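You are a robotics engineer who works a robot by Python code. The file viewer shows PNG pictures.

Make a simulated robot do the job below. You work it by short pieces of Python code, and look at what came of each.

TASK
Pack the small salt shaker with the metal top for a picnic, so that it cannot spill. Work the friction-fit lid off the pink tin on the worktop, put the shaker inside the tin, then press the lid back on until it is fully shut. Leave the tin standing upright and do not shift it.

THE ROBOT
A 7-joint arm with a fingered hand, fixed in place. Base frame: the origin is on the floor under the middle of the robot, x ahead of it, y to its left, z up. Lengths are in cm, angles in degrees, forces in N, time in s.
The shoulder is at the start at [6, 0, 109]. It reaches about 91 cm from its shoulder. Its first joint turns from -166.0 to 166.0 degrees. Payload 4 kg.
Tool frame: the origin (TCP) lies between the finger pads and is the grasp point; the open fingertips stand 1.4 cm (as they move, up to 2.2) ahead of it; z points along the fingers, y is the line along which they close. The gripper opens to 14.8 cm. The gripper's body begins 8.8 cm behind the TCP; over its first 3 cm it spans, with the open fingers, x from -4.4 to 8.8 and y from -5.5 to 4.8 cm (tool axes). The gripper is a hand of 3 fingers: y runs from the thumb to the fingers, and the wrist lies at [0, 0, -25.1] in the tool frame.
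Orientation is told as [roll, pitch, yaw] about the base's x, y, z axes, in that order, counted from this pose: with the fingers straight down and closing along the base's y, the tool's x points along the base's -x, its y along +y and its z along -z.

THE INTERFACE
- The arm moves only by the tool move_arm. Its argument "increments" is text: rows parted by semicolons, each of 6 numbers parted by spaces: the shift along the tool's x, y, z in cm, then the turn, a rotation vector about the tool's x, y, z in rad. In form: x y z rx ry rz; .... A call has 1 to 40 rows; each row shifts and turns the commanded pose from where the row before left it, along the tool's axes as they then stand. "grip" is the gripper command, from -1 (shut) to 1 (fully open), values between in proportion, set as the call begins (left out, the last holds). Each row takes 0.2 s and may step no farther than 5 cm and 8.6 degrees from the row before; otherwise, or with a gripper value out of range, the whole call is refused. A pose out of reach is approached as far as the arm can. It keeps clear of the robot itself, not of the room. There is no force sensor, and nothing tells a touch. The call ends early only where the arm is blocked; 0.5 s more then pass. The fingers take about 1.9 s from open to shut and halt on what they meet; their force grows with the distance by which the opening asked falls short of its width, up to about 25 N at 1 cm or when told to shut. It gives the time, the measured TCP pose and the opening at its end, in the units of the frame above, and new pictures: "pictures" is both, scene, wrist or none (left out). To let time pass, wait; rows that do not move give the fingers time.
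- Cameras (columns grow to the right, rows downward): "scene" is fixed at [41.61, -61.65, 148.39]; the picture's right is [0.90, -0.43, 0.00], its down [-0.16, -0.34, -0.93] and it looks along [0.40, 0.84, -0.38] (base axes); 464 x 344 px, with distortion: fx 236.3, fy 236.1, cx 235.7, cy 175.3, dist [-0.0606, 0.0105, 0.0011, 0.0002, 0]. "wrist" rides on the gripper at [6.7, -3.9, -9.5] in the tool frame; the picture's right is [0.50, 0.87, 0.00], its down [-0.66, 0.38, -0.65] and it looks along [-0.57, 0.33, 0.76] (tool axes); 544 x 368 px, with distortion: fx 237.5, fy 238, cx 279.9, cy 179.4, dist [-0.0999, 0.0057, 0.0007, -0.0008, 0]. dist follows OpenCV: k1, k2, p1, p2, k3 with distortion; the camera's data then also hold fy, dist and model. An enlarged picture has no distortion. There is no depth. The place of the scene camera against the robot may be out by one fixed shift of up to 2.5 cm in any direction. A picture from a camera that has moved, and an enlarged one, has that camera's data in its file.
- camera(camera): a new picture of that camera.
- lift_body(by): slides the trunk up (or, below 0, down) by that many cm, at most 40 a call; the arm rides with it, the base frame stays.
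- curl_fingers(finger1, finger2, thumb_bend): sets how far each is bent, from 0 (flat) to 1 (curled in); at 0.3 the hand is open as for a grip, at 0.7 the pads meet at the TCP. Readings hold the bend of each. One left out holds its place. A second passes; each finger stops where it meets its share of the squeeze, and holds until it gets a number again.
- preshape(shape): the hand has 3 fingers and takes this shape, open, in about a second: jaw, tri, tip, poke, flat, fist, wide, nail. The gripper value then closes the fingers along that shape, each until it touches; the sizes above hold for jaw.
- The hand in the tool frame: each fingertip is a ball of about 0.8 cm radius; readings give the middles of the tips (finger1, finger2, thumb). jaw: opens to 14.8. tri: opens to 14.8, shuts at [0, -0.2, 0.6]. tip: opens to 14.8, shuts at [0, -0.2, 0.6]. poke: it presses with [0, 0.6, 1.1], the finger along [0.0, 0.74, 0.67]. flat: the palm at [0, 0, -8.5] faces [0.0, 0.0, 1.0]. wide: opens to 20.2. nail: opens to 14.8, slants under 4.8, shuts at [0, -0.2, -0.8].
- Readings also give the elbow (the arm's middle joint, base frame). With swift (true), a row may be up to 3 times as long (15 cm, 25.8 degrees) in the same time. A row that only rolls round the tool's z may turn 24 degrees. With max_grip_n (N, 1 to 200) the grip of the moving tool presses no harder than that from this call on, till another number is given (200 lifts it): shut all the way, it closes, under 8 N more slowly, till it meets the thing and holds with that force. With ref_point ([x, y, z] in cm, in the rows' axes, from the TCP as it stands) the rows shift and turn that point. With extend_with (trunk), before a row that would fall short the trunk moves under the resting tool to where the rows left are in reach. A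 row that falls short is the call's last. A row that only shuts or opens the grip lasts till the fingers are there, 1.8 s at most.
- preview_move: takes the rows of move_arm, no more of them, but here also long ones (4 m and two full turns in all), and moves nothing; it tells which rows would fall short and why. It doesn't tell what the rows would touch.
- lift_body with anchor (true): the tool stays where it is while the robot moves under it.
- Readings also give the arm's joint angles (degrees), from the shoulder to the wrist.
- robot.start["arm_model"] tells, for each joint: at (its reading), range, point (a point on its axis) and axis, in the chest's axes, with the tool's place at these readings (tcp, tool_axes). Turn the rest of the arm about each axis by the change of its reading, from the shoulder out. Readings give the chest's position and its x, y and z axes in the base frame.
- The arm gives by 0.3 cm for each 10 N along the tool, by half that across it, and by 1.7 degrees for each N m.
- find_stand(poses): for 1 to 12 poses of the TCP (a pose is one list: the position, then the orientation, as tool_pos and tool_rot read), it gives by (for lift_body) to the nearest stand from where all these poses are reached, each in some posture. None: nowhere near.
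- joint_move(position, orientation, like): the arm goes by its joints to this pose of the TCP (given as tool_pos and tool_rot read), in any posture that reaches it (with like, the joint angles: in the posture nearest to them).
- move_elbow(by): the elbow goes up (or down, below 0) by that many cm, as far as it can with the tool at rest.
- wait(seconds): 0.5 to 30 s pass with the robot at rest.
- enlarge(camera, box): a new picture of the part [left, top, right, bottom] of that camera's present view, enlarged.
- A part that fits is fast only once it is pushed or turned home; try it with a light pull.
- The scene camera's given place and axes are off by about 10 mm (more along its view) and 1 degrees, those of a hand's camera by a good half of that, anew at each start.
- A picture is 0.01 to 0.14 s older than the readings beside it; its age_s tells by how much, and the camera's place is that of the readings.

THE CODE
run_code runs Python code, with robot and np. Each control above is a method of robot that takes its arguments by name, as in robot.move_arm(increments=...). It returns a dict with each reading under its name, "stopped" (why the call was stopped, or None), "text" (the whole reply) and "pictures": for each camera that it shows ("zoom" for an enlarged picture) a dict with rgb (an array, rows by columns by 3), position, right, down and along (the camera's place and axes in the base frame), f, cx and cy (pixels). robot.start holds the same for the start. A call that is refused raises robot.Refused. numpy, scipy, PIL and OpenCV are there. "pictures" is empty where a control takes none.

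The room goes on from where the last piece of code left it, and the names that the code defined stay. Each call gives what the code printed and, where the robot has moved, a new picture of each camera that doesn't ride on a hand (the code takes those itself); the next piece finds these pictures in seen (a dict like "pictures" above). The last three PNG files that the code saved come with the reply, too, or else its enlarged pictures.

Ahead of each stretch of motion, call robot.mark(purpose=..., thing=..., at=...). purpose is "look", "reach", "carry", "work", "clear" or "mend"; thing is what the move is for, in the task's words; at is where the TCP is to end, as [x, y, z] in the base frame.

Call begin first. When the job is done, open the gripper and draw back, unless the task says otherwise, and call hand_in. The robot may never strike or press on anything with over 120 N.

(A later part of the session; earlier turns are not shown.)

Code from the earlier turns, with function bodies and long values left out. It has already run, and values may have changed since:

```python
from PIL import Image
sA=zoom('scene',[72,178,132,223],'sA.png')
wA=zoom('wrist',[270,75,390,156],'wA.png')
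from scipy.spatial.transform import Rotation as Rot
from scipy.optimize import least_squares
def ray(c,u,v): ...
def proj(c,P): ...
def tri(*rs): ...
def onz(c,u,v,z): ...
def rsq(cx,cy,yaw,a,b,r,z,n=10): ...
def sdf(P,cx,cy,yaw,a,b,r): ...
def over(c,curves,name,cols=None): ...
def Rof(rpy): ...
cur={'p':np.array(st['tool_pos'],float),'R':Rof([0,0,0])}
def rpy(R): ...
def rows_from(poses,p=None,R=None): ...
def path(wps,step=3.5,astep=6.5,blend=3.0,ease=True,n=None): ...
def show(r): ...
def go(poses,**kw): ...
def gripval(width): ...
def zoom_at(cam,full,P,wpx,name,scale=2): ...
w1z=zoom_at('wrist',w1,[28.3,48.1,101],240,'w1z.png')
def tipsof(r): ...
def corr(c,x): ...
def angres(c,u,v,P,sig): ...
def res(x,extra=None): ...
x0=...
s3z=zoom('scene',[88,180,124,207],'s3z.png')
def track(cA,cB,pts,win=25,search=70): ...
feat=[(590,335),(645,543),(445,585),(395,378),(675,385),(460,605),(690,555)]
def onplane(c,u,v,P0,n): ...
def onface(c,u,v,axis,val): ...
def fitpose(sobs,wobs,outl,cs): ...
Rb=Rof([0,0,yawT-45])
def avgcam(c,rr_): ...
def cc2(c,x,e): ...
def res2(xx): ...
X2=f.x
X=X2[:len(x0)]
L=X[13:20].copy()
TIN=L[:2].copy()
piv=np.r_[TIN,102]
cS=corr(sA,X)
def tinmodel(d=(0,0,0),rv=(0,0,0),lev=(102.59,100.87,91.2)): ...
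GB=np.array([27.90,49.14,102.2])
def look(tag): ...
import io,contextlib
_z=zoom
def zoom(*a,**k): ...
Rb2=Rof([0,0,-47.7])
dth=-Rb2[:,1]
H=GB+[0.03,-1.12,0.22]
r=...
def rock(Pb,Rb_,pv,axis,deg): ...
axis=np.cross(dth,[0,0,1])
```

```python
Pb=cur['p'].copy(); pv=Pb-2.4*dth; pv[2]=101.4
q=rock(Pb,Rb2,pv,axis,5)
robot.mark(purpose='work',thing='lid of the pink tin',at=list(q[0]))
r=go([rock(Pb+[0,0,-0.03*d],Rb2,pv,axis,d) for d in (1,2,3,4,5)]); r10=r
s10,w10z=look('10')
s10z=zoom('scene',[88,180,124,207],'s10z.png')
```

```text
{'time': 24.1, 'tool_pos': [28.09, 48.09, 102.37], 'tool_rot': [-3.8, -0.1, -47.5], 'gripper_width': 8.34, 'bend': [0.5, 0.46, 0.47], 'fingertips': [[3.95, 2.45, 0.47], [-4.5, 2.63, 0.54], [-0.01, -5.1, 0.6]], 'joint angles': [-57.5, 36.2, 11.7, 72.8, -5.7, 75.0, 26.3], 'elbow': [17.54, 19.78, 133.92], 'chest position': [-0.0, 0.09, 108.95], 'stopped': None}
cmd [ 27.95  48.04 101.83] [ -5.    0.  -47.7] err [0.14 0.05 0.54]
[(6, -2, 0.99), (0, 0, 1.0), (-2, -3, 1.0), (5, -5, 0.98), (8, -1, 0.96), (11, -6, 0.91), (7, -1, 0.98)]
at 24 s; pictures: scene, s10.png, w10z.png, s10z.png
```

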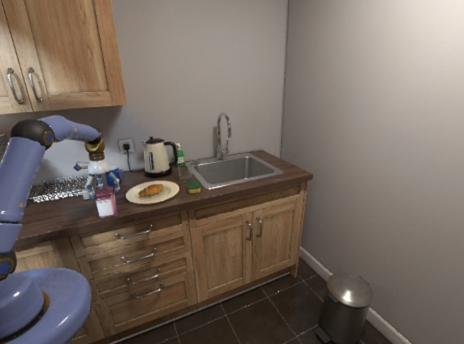

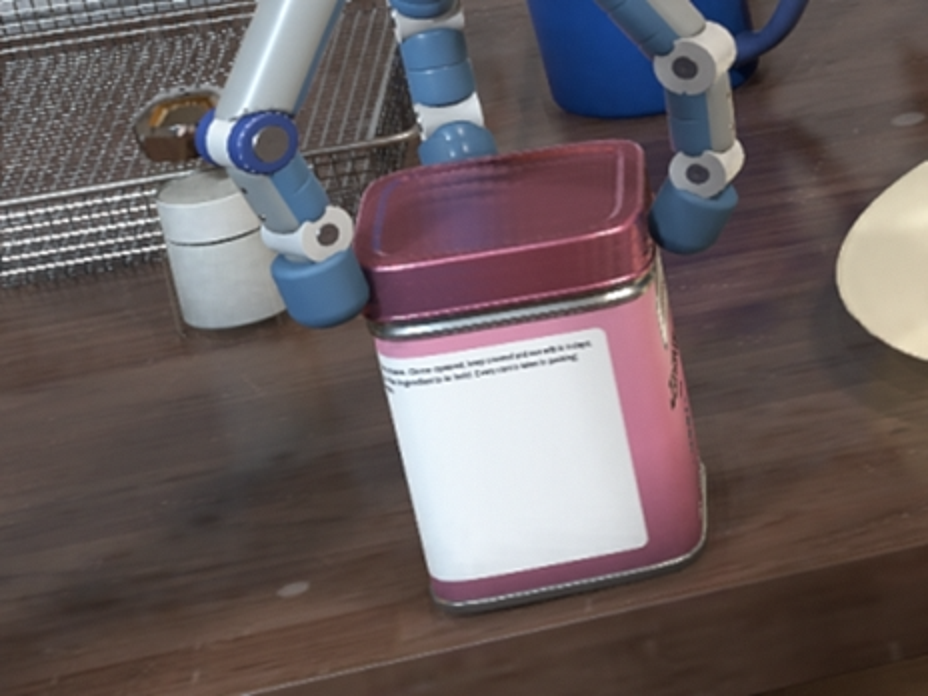

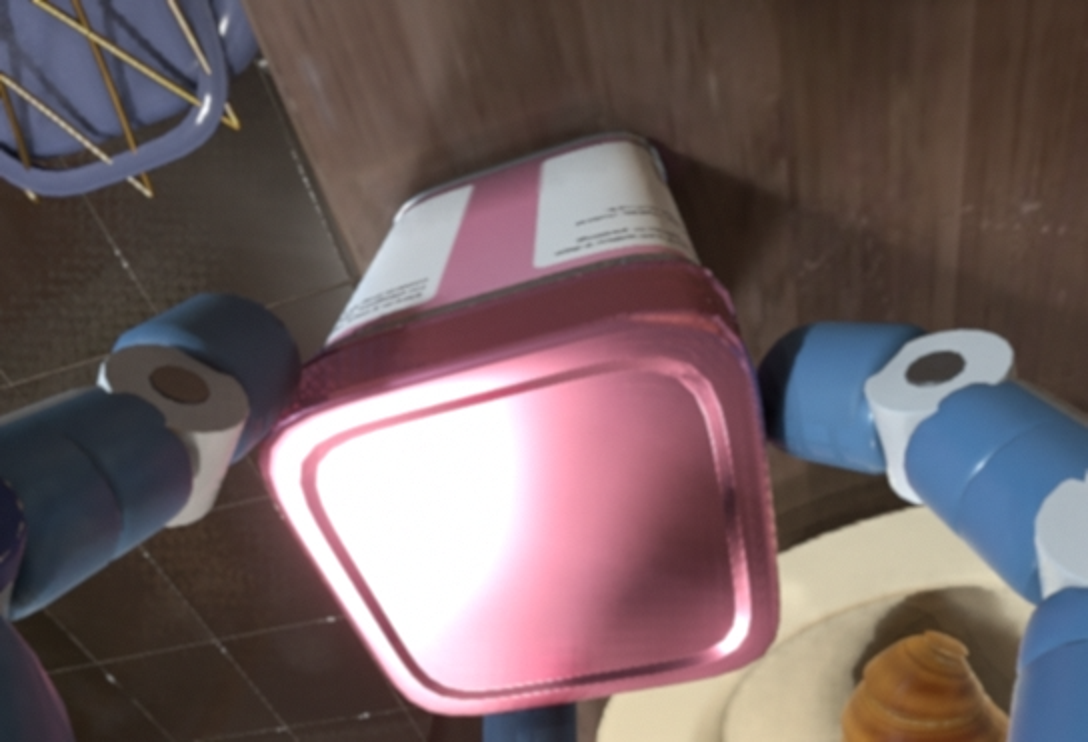

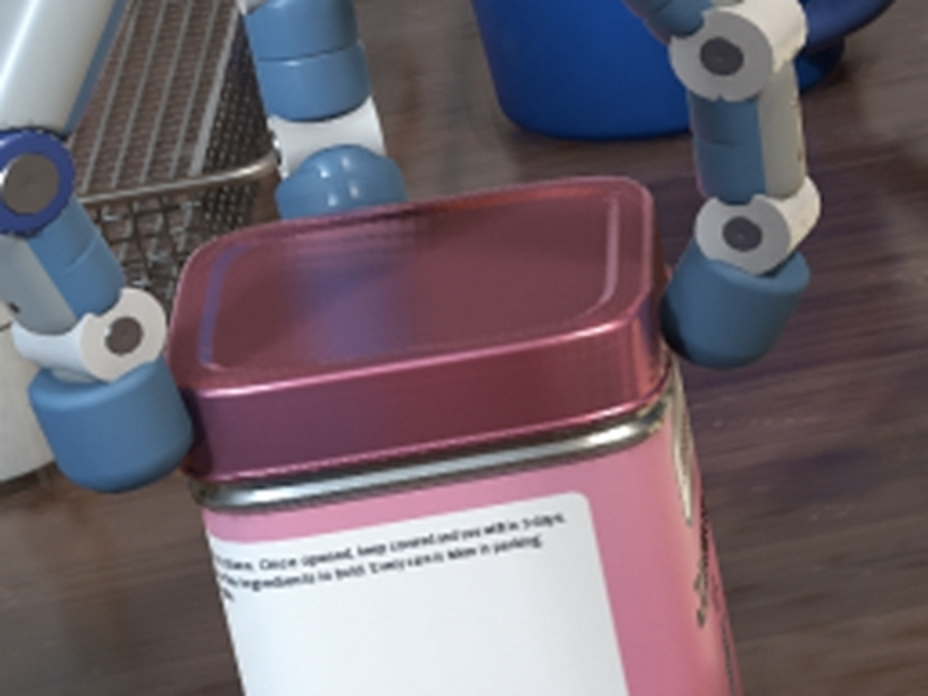

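```python
def rk(d,lat,dz):
    p,Rm=rock(Pb+[0,0,dz],Rb2,pv,axis,d); return p+lat*dth,Rm
robot.mark(purpose='work',thing='lid of the pink tin',at=list(rk(8.5,0.35,-0.2)[0]))
r=go([rk(5.8,0.08,-0.16),rk(6.7,0.17,-0.17),rk(7.6,0.26,-0.18),rk(8.5,0.35,-0.2)]); r11=r
s11,w11z=look('11')
s11z=zoom('scene',[88,180,124,207],'s11z.png')
```

```text
{'time': 25.1, 'tool_pos': [27.88, 47.92, 102.5], 'tool_rot': [-6.6, 0.1, -47.7], 'gripper_width': 8.29, 'bend': [0.51, 0.46, 0.47], 'fingertips': [[3.68, 2.4, 0.52], [-4.73, 2.57, 0.57], [0.08, -5.05, 0.63]], 'joint angles': [-57.2, 38.1, 12.1, 69.6, -4.7, 79.1, 25.8], 'elbow': [18.24, 20.3, 133.04], 'chest position': [0.01, 0.09, 108.95], 'stopped': None}
cmd [ 27.71  47.82 101.92] [ -8.5   0.  -47.7] err [0.17 0.1  0.58]
[(-1, 2, 0.99), (-12, 6, 1.0), (-16, 0, 1.0), (-4, -4, 0.95), (2, 3, 0.95), (4, -6, 0.92), (-1, 3, 0.97)]
at 25 s; pictures: scene, s11.png, w11z.png, s11z.png
```

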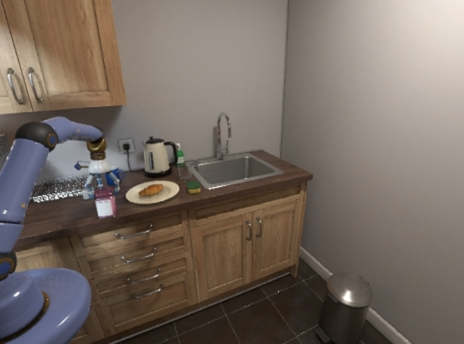

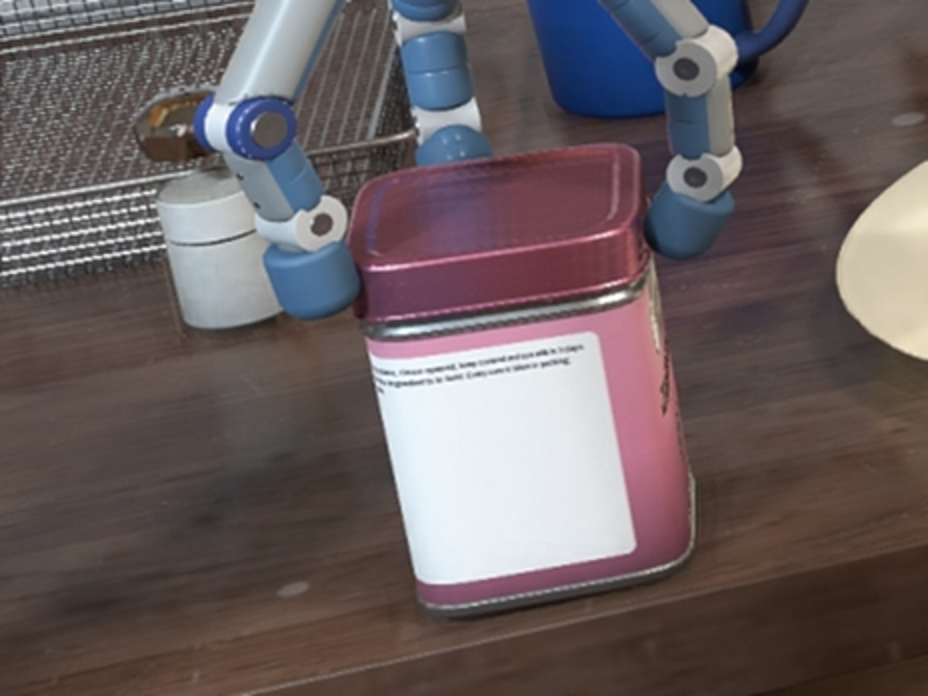

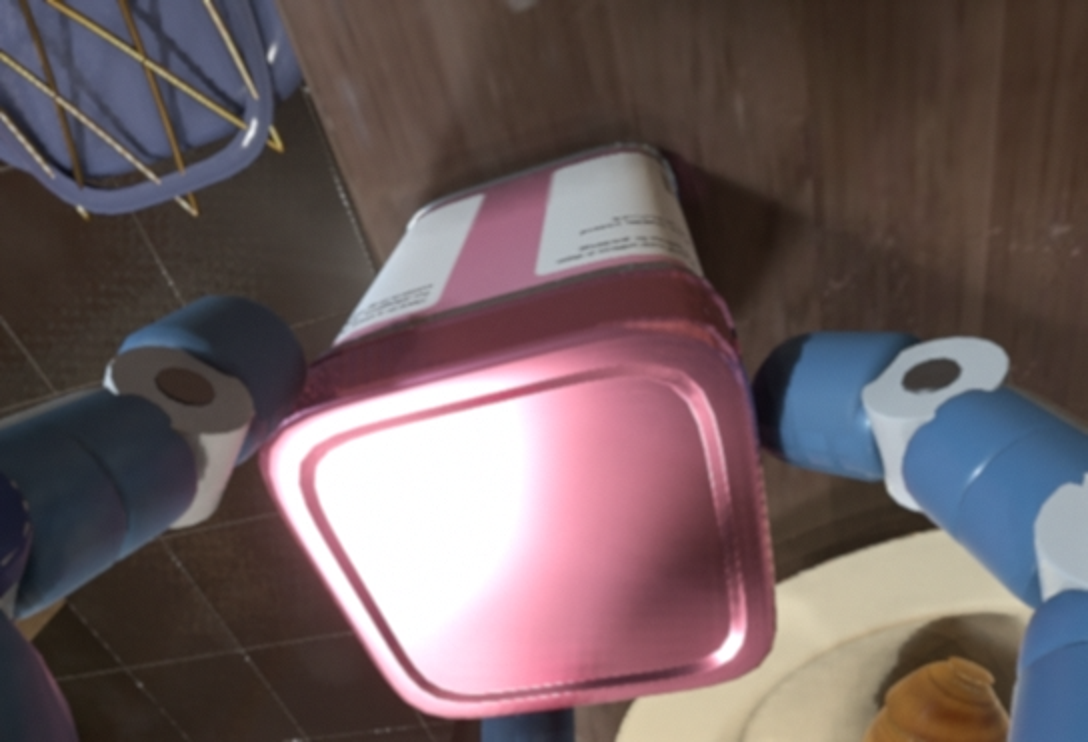

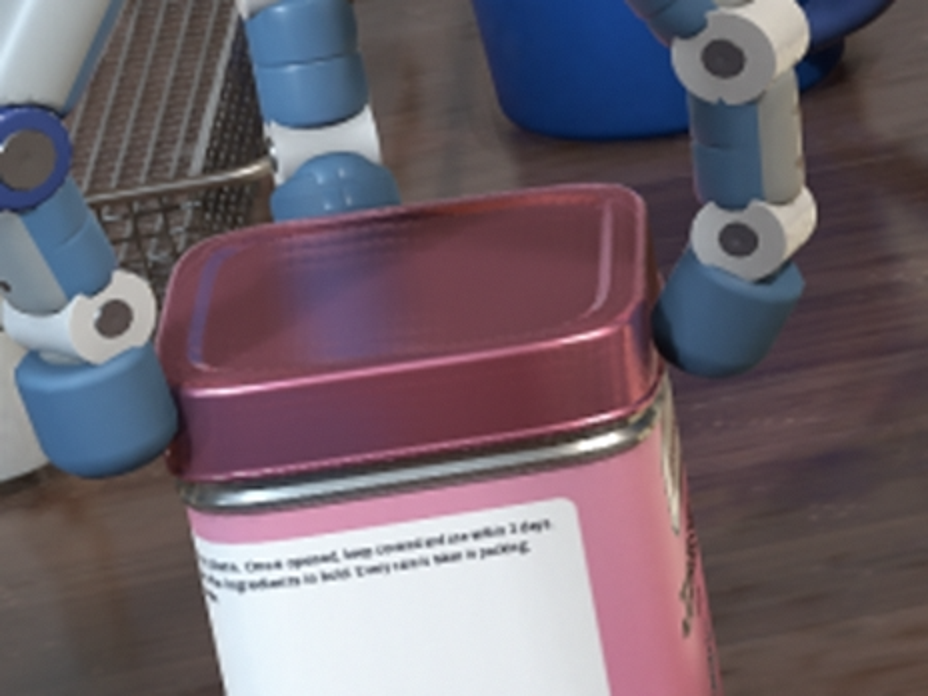

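```python
robot.mark(purpose='work',thing='lid of the pink tin',at=list(rk(0,0,1.15)[0]))
r=go([rk(7,0.28,-0.05),rk(5,0.2,0.25),rk(3,0.1,0.6),rk(1.2,0.04,0.95),rk(0,0,1.15)]); r12=r
s12,w12z=look('12')
s12z=zoom('scene',[88,180,124,207],'s12z.png')
```

```text
{'time': 26.4, 'tool_pos': [27.83, 48.11, 103.02], 'tool_rot': [-0.3, 0.1, -47.5], 'gripper_width': 8.28, 'bend': [0.5, 0.46, 0.47], 'fingertips': [[3.91, 2.41, 0.58], [-4.49, 2.74, 0.63], [0.08, -5.05, 0.63]], 'joint angles': [-58.0, 32.9, 11.6, 76.9, -6.4, 71.1, 27.5], 'elbow': [16.7, 18.65, 135.53], 'chest position': [-0.01, 0.1, 108.95], 'stopped': None}
cmd [ 27.93  48.02 102.92] [  0.    0.  -47.7] err [-0.1   0.09  0.1 ]
[(0, -19, 1.0), (3, -22, 1.0), (2, -19, 1.0), (-1, -16, 0.98), (-3, -18, 0.95), (-1, -15, 0.92), (-1, -19, 0.99)]
at 26 s; pictures: scene, s12.png, w12z.png, s12z.png
```

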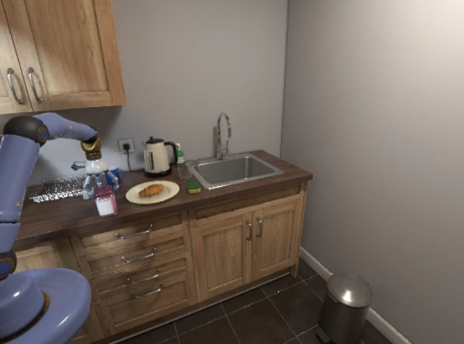

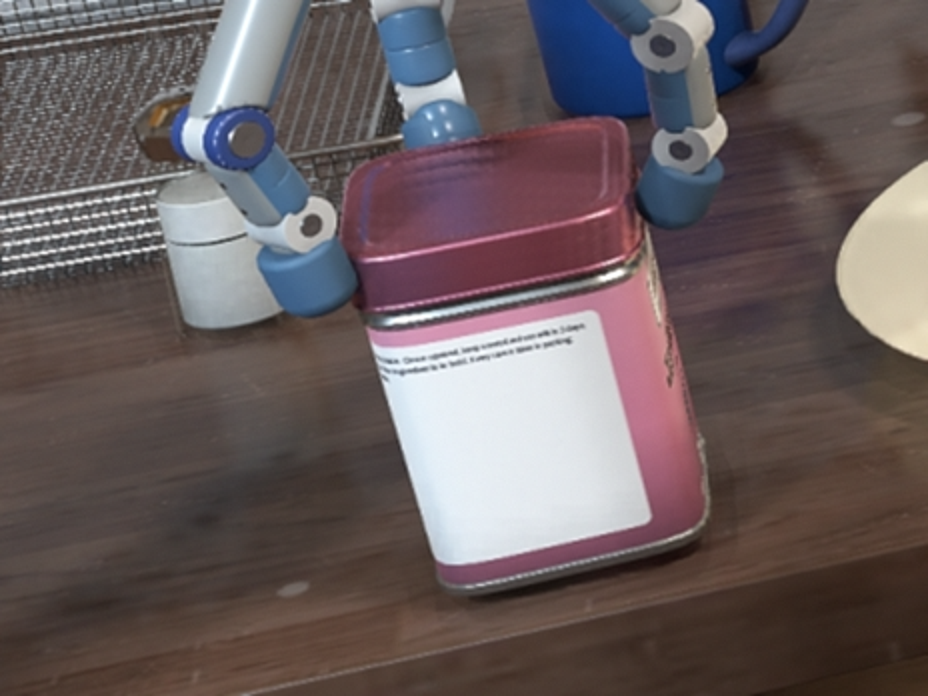

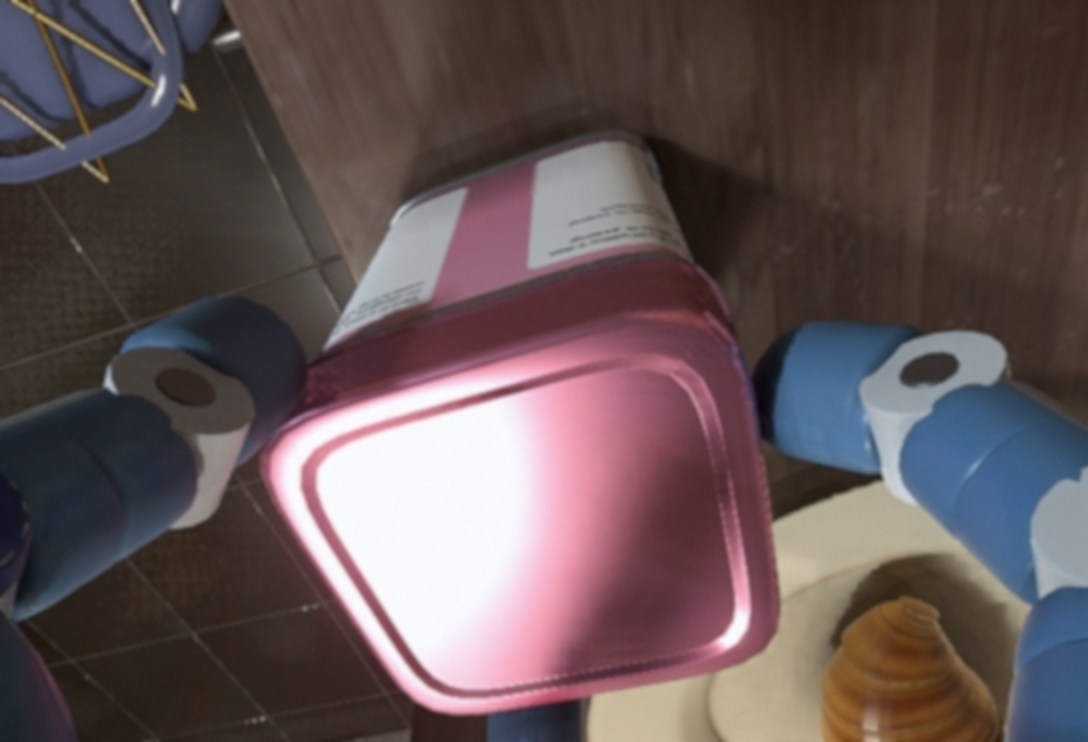

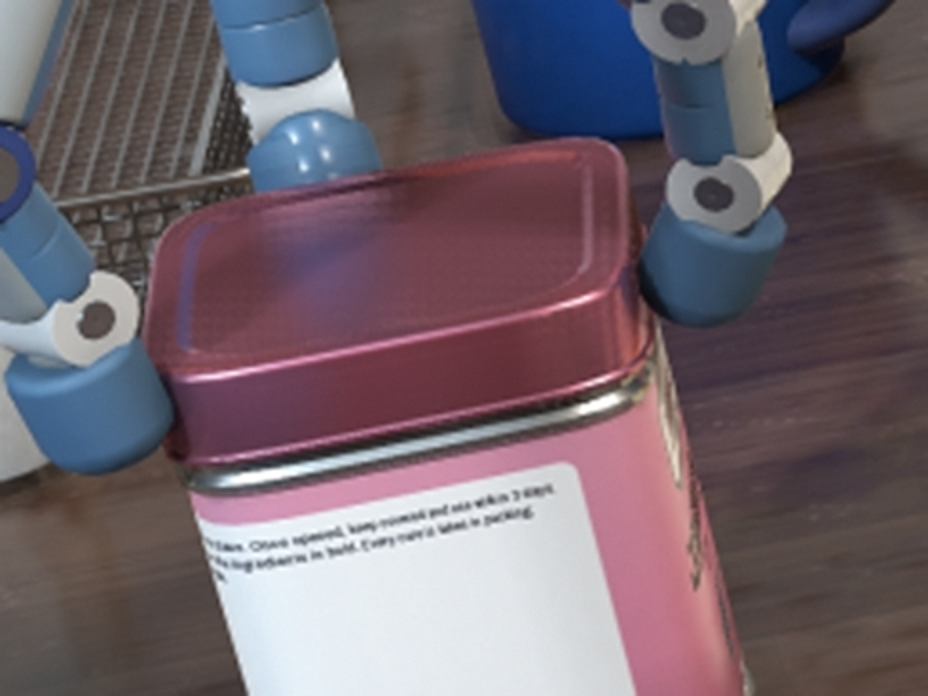

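```python
robot.mark(purpose='work',thing='pink tin',at=list(rk(1.5,0,0.4)[0]))
r=go([rk(0.8,0,0.85),rk(1.5,0,0.55),rk(1.5,0,0.38)])
Ry=Rof([0,0,-45.6]); dth=-Ry[:,1]; axis=np.cross(dth,[0,0,1])
def tiltR(d): return Rot.from_rotvec(np.radians(d)*axis).as_matrix()@Ry
GC=np.r_[TIN,100.9]+0.48*dth
robot.mark(purpose='reach',thing='pink tin and its lid',at=list(GC))
hold=[(cur['p'].copy(),cur['R'])]
r=go(hold*2+path([(GC,tiltR(11))],n=5),grip=gripval(10.6),max_grip_n=200); r13=r
s13,w13z=look('13'); print(tipsof(r))
```

```text
{'time': 27.3, 'tool_pos': [28.01, 48.07, 102.41], 'tool_rot': [-1.3, 0.2, -47.7], 'gripper_width': 8.28, 'bend': [0.5, 0.46, 0.47], 'fingertips': [[3.91, 2.41, 0.58], [-4.49, 2.74, 0.63], [0.08, -5.05, 0.63]], 'joint angles': [-57.6, 34.0, 11.7, 76.2, -6.0, 71.5, 27.0], 'elbow': [16.98, 18.96, 135.13], 'chest position': [-0.0, 0.12, 108.95], 'stopped': None}
cmd [ 27.95  48.03 102.21] [ -1.5   0.  -47.7] err [0.06 0.04 0.2 ]
{'time': 30.2, 'tool_pos': [28.0, 47.88, 101.07], 'tool_rot': [-11.0, 0.2, -45.6], 'gripper_width': 10.7, 'bend': [0.41, 0.41, 0.41], 'fingertips': [[5.26, 3.03, 0.62], [-5.36, 3.06, 0.58], [0.03, -6.09, 0.59]], 'joint angles': [-56.6, 42.3, 12.7, 65.2, -4.2, 83.3, 23.1], 'elbow': [19.37, 21.79, 131.41], 'chest position': [0.01, 0.1, 108.95], 'stopped': None}
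cmd [ 27.96  47.88 100.9 ] [-11.    0.  -45.6] err [ 0.04 -0.    0.17]
[(7, -2, 1.0), (7, -3, 1.0), (5, 0, 1.0), (18, 47, 0.65), (5, -2, 0.93), (8, 0, 0.9), (5, -2, 0.99)]
[[ 26.35744939  53.63932179  99.90160795]
 [ 33.8144042   46.07752885  99.89807784]
 [ 23.62880439  43.63855008 101.65296791]]
at 30 s; pictures: scene, s13.png, w13z.png
```

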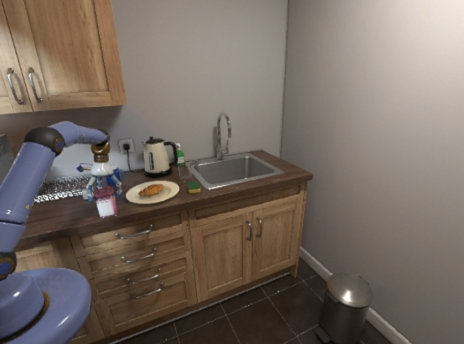

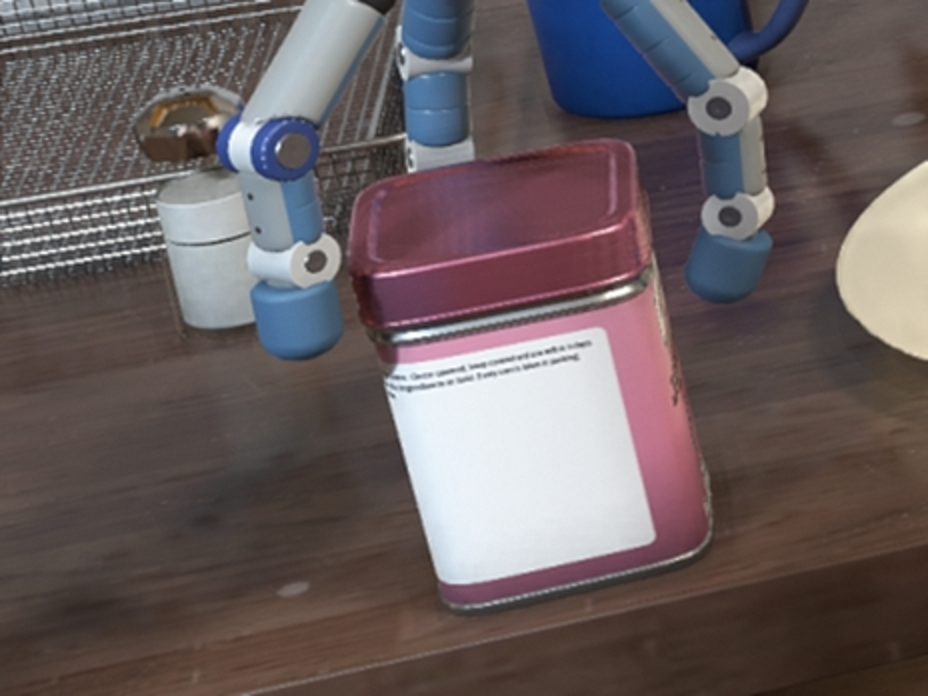

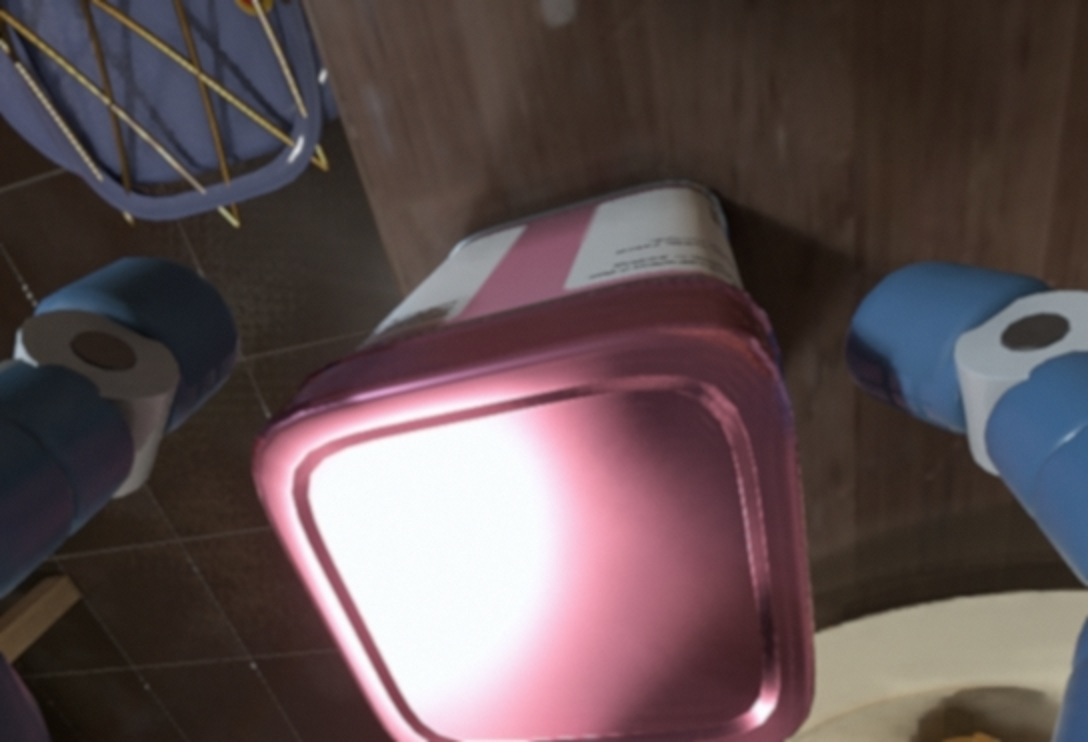

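```python
Ry=Rof([0,0,-43.8]); dth=-Ry[:,1]; axis=np.cross(dth,[0,0,1])
GC=np.array([28.45,48.22,100.88])+0.48*dth
robot.mark(purpose='reach',thing='pink tin and its lid',at=list(GC))
r=go([(GC,tiltR(11))]*10,grip=-1); r14=r
s14,w14z=look('14'); print(tipsof(r))
s14z=zoom('scene',[88,180,124,207],'s14z.png')
```

```text
{'time': 32.3, 'tool_pos': [28.09, 47.85, 101.0], 'tool_rot': [-10.9, 0.2, -44.0], 'gripper_width': 8.16, 'bend': [0.49, 0.49, 0.45], 'fingertips': [[3.98, 2.36, 0.52], [-4.05, 2.41, 0.64], [0.04, -5.14, 0.58]], 'joint angles': [-56.5, 42.4, 12.9, 65.2, -4.7, 83.2, 21.7], 'elbow': [19.27, 21.54, 131.73], 'chest position': [-0.0, 0.11, 108.95], 'stopped': None}
cmd [ 28.12  47.87 100.88] [-11.    0.  -43.8] err [-0.03 -0.02  0.12]
[(9, -5, 0.99), (7, -4, 1.0), (4, -3, 1.0), (7, -3, 0.67), (8, -5, 0.98), (22, -6, 0.86), (8, -5, 0.99)]
[[ 26.76615382  52.2133256  100.05701485]
 [ 32.56044108  46.65455676  99.90169587]
 [ 24.47992331  44.16721594 101.4025517 ]]
at 32 s; pictures: scene, s14.png, w14z.png, s14z.png
```

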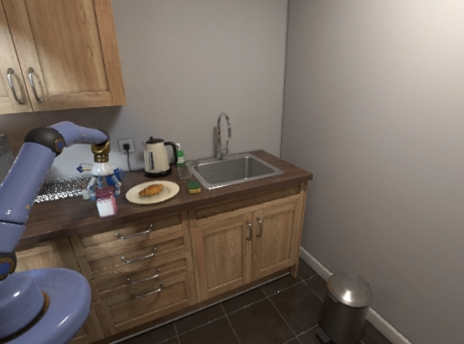

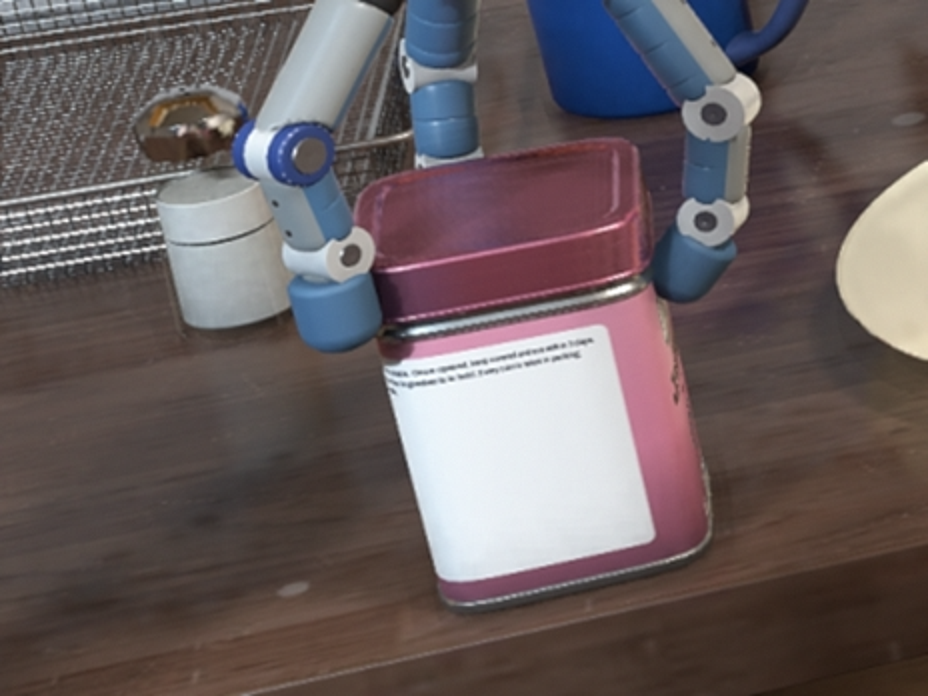

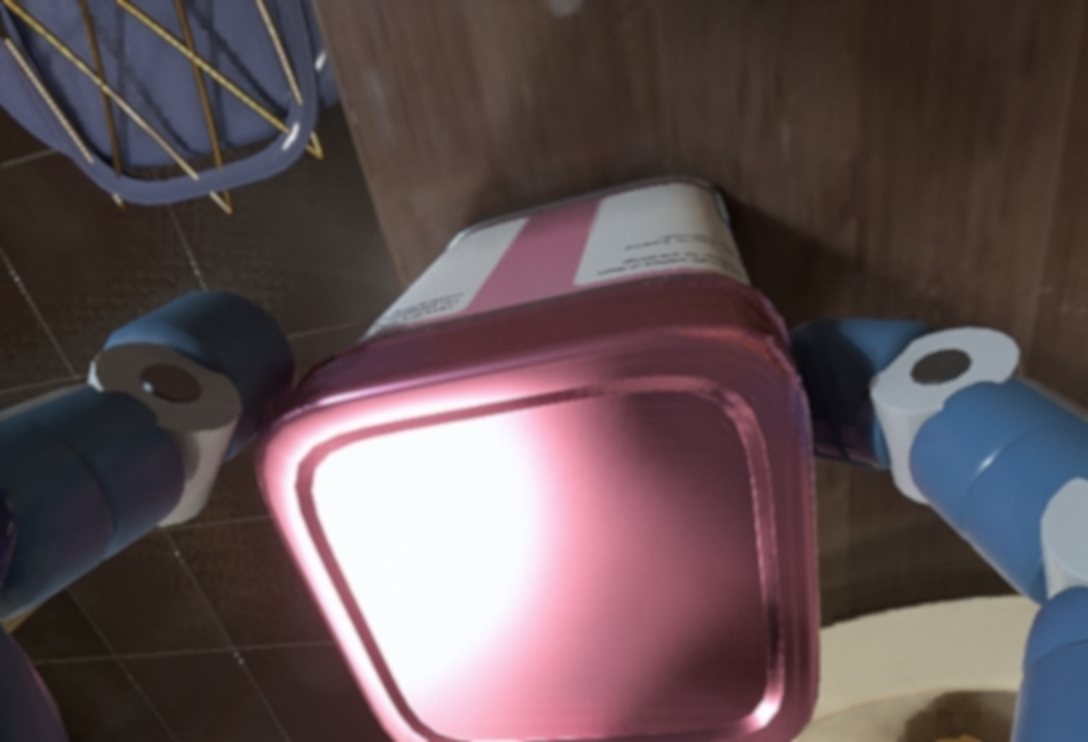

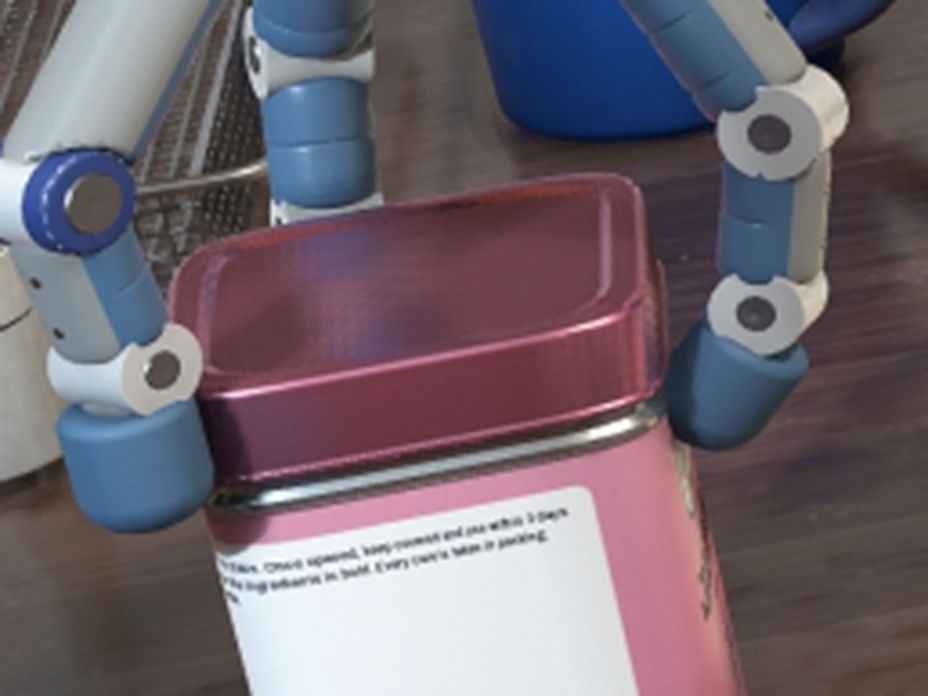

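```python
pvT=np.array([24.48,44.17,101.3])-0.8*dth
def pry(d,dz=0,lat=0):
    p,Rm=rock(GC,tiltR(11),pvT,axis,d); return p+[0,0,dz]+lat*dth,Rm
robot.mark(purpose='work',thing='lid of the pink tin',at=list(pry(8)[0]))
r=go([pry(d) for d in (1,2.2,3.4,4.6,5.8,7,8)]); r15=r
s15,w15z=look('15'); print(tipsof(r))
s15z=zoom('scene',[88,180,124,207],'s15z.png')
```

```text
{'time': 34.1, 'tool_pos': [28.36, 47.87, 100.78], 'tool_rot': [-17.2, -0.2, -44.0], 'gripper_width': 8.07, 'bend': [0.52, 0.49, 0.46], 'fingertips': [[3.71, 1.98, 0.38], [-4.0, 2.4, 0.56], [-0.03, -5.19, 0.55]], 'joint angles': [-56.8, 49.0, 12.9, 54.6, -3.9, 93.5, 21.2], 'elbow': [20.51, 23.77, 128.3], 'chest position': [-0.01, 0.06, 108.95], 'stopped': None}
cmd [ 28.05  47.8  100.27] [-19.    0.  -43.8] err [0.31 0.07 0.51]
[(17, -5, 0.99), (5, -1, 1.0), (-1, -1, 0.99), (10, -6, 0.87), (21, -6, 0.96), (25, -10, 0.84), (3, -2, 0.93)]
[[ 26.92950154  51.72463146  99.81854775]
 [ 32.71805502  46.61845263  99.54931499]
 [ 24.8220238   44.16820379 101.78942025]]
at 34 s; pictures: scene, s15.png, w15z.png, s15z.png
```

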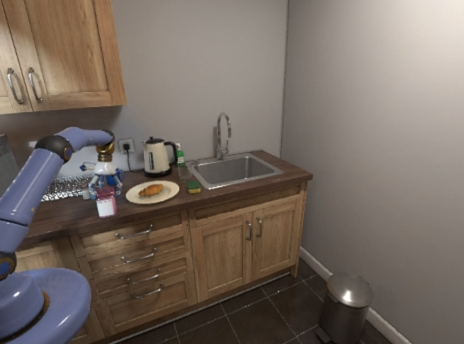

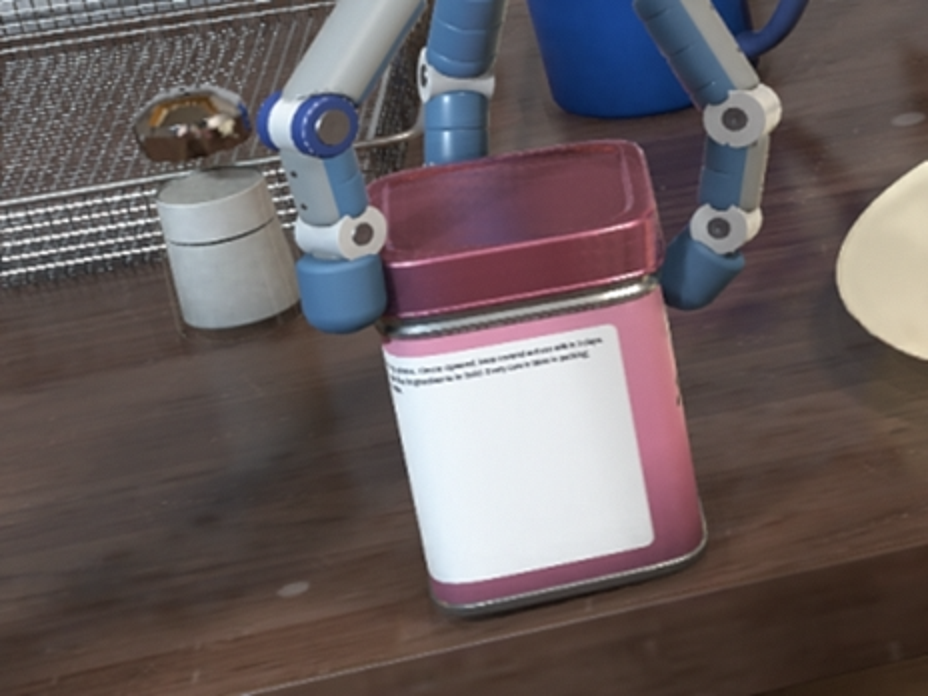

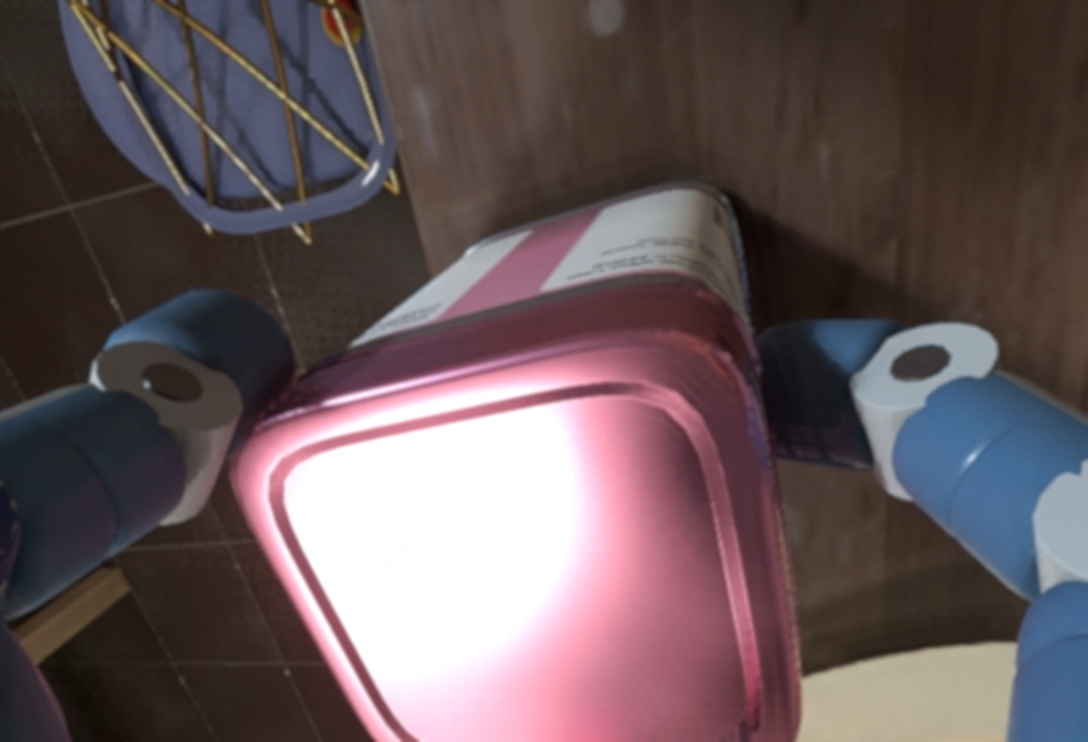

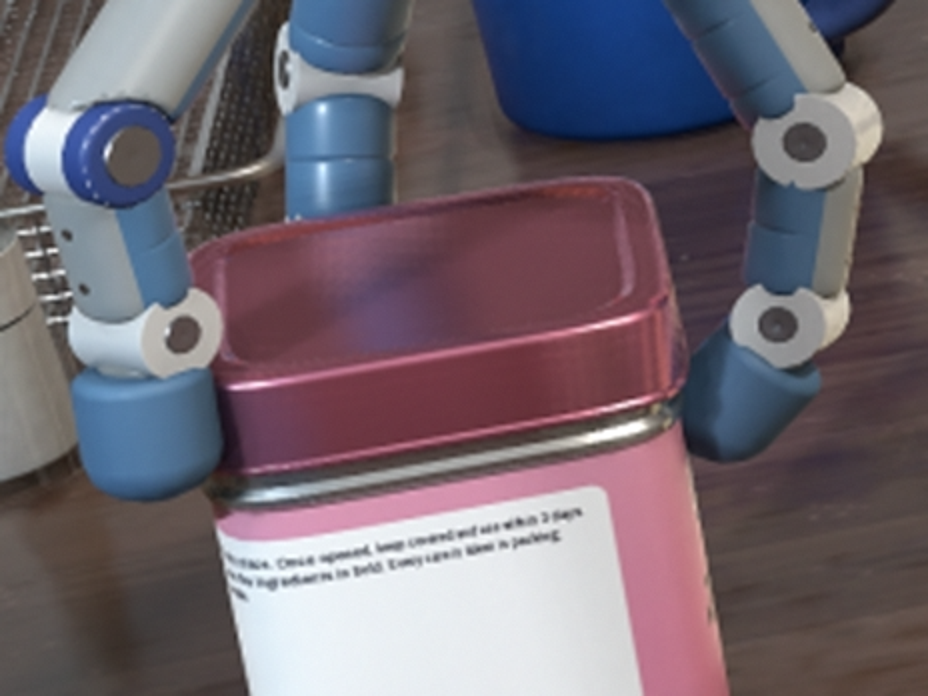

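```python
F3=[onface(cS,u,v,1,TIN[1]-3.62) for u,v in feat[:4]]
WP=[tri(ray(corr(wA,X),440,152),ray(corr(w1z,X),608,55))[0],tri(ray(corr(wA,X),498,192),ray(corr(w1z,X),678,108))[0]]
def fitpose(sobs,wobs,outl,cs):
    def rs(p):
        Rm=Rot.from_rotvec(np.radians(p[3:])).as_matrix(); T=lambda P:(P-piv)@Rm.T+piv+p[:3]
        o=[(proj(cs,T(P))[0]-uv)/1.0 for P,uv in sobs]
        o+=[(proj(c,T(P))[0]-uv)/5 for c,P,uv in wobs]
        for c,z,ps,sg in outl:
            P=np.array([onplane(c,u,v,T(np.r_[TIN,z]),Rm[:,2]) for u,v in ps]); P=(P-piv-p[:3])@Rm+piv
            o.append(sdf(P,*L[:6])/sg)
        return np.concatenate(o)
    f=least_squares(rs,np.zeros(6),loss='soft_l1'); print(f.x.round(2),f.fun.round(1)); return f.x
c15=corr(avgcam(w15z,r15),X)
tr=track(sA,s15,feat[:3],win=18)
p15=fitpose([(P,np.array(uv)+t[:2]) for P,uv,t in zip(F3,feat,tr)],[(c15,WP[0],(535,232)),(c15,WP[1],(603,210))],
 [(c15,102.59,[(230,470),(250,535),(310,645),(365,738),(800,700),(785,560)],0.08),(c15,91.27,[(480,236),(560,206),(640,185),(700,181),(728,198)],0.12)],cS)
m=tinmodel(p15[:3],p15[3:]); print(m[2][:-1].mean(0),m[2][:,2].min()-.08)
over(c15,m+[rsq(*p[:2],0,.8,.8,.8,p[2]) for p in tipsof(r15)],'o1.png')
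Rm=Rot.from_rotvec(np.radians(p15[3:])).as_matrix(); print('tips in tin frame',(tipsof(r15)-piv-p15[:3])@Rm+[0,0,102])
zz=robot.enlarge(camera='scene',box=[94,190,118,202])['pictures']['zoom']
Image.fromarray(zz['rgb']).resize((zz['rgb'].shape[1]*2,zz['rgb'].shape[0]*2),Image.BICUBIC).save('o2.png')
ims=[Image.fromarray(s['rgb']).resize((928,696),Image.BICUBIC).crop((140,300,700,580)) for s in (s3z,s12z,s14z,s15z)]
o=Image.new('RGB',(1120,560)); [o.paste(im,((i%2)*560,(i//2)*280)) for i,im in enumerate(ims)]; o.save('o3.png')
```

```text
[ 0.4  -0.08  0.08 -1.52  2.54  2.69] [-0.3  0.1 -0.3  1.3  3.7 -1.6 -3.  -1.6 -0.2 -0.8 -1.4  0.5  0.3 -0.5 -0.2 -0.4 -0.5  0.7  0.6 -0.4 -0.6]
[28.23040843 47.84399767 91.29321169] 90.97458164819787
tips in tin frame [[ -1.50139422   3.72020165  99.76381617]
 [  4.05061462  -1.64670107  99.60744141]
 [ -4.04311349  -3.77521211 101.43229923]]
at 34 s; pictures: o1.png, o2.png, o3.png
```

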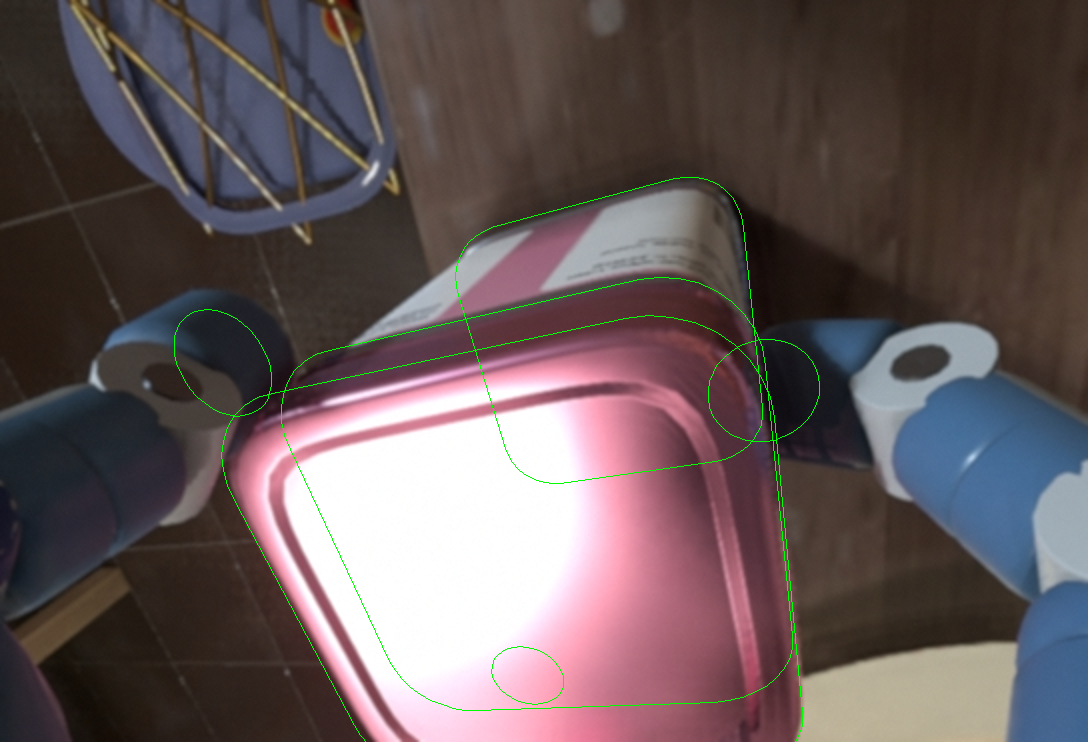

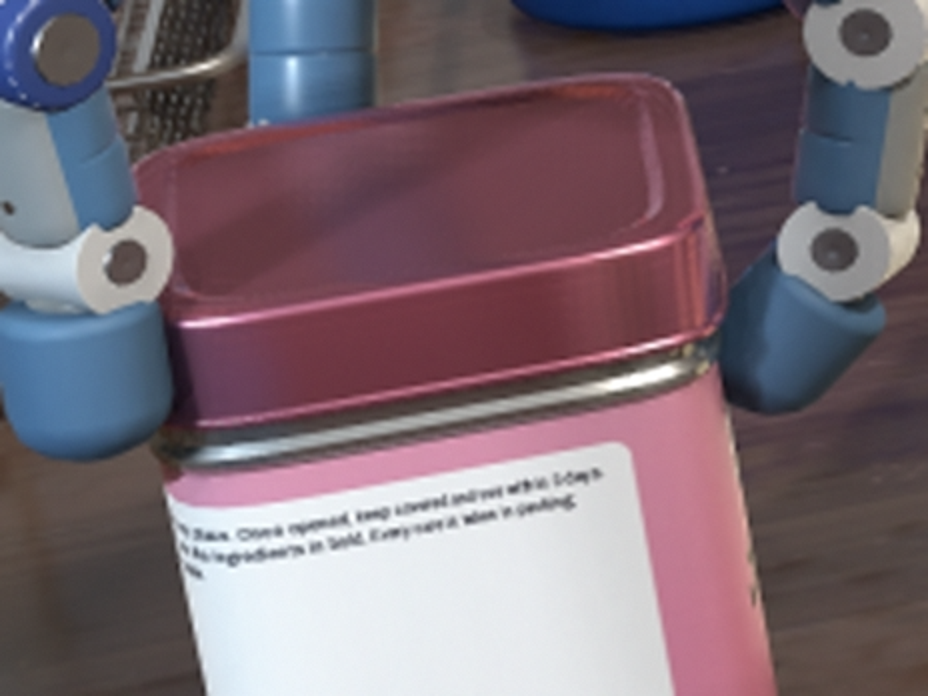

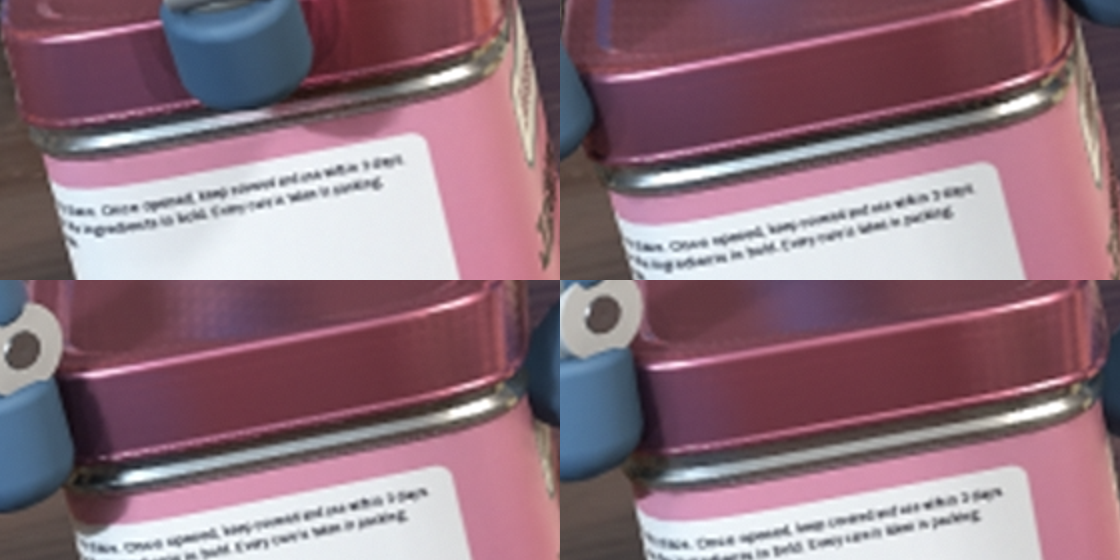

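```python
robot.mark(purpose='work',thing='lid of the pink tin',at=list(pry(12.5,-0.05,0.1)[0]))
r=go([pry(9,-0.01,0.02),pry(10.2,-0.03,0.05),pry(11.4,-0.04,0.08),pry(12.5,-0.05,0.1)]); r16=r
s16,w16z=look('16'); print(tipsof(r))
s16z=zoom('scene',[88,180,124,207],'s16z.png')
```

```text
{'time': 35.4, 'tool_pos': [28.27, 47.78, 100.57], 'tool_rot': [-21.1, -0.2, -44.0], 'gripper_width': 8.13, 'bend': [0.53, 0.49, 0.46], 'fingertips': [[3.58, 2.05, 0.26], [-4.03, 2.58, 0.48], [-0.03, -5.19, 0.55]], 'joint angles': [-57.1, 53.4, 13.1, 47.7, -3.4, 99.7, 20.8], 'elbow': [21.12, 24.98, 125.82], 'chest position': [0.01, 0.01, 108.99], 'stopped': None}
cmd [27.91 47.66 99.89] [-23.5   0.  -43.8] err [0.36 0.12 0.68]
[(19, -4, 0.99), (5, 0, 1.0), (-3, 0, 0.99), (10, -6, 0.85), (23, -5, 0.95), (25, -10, 0.87), (4, -1, 0.92)]
[[ 26.96079408  51.57293128  99.57694807]
 [ 32.72439912  46.58437036  99.20746625]
 [ 24.78708005  44.13695454 101.92535545]]
at 35 s; pictures: scene, s16.png, w16z.png, s16z.png
```

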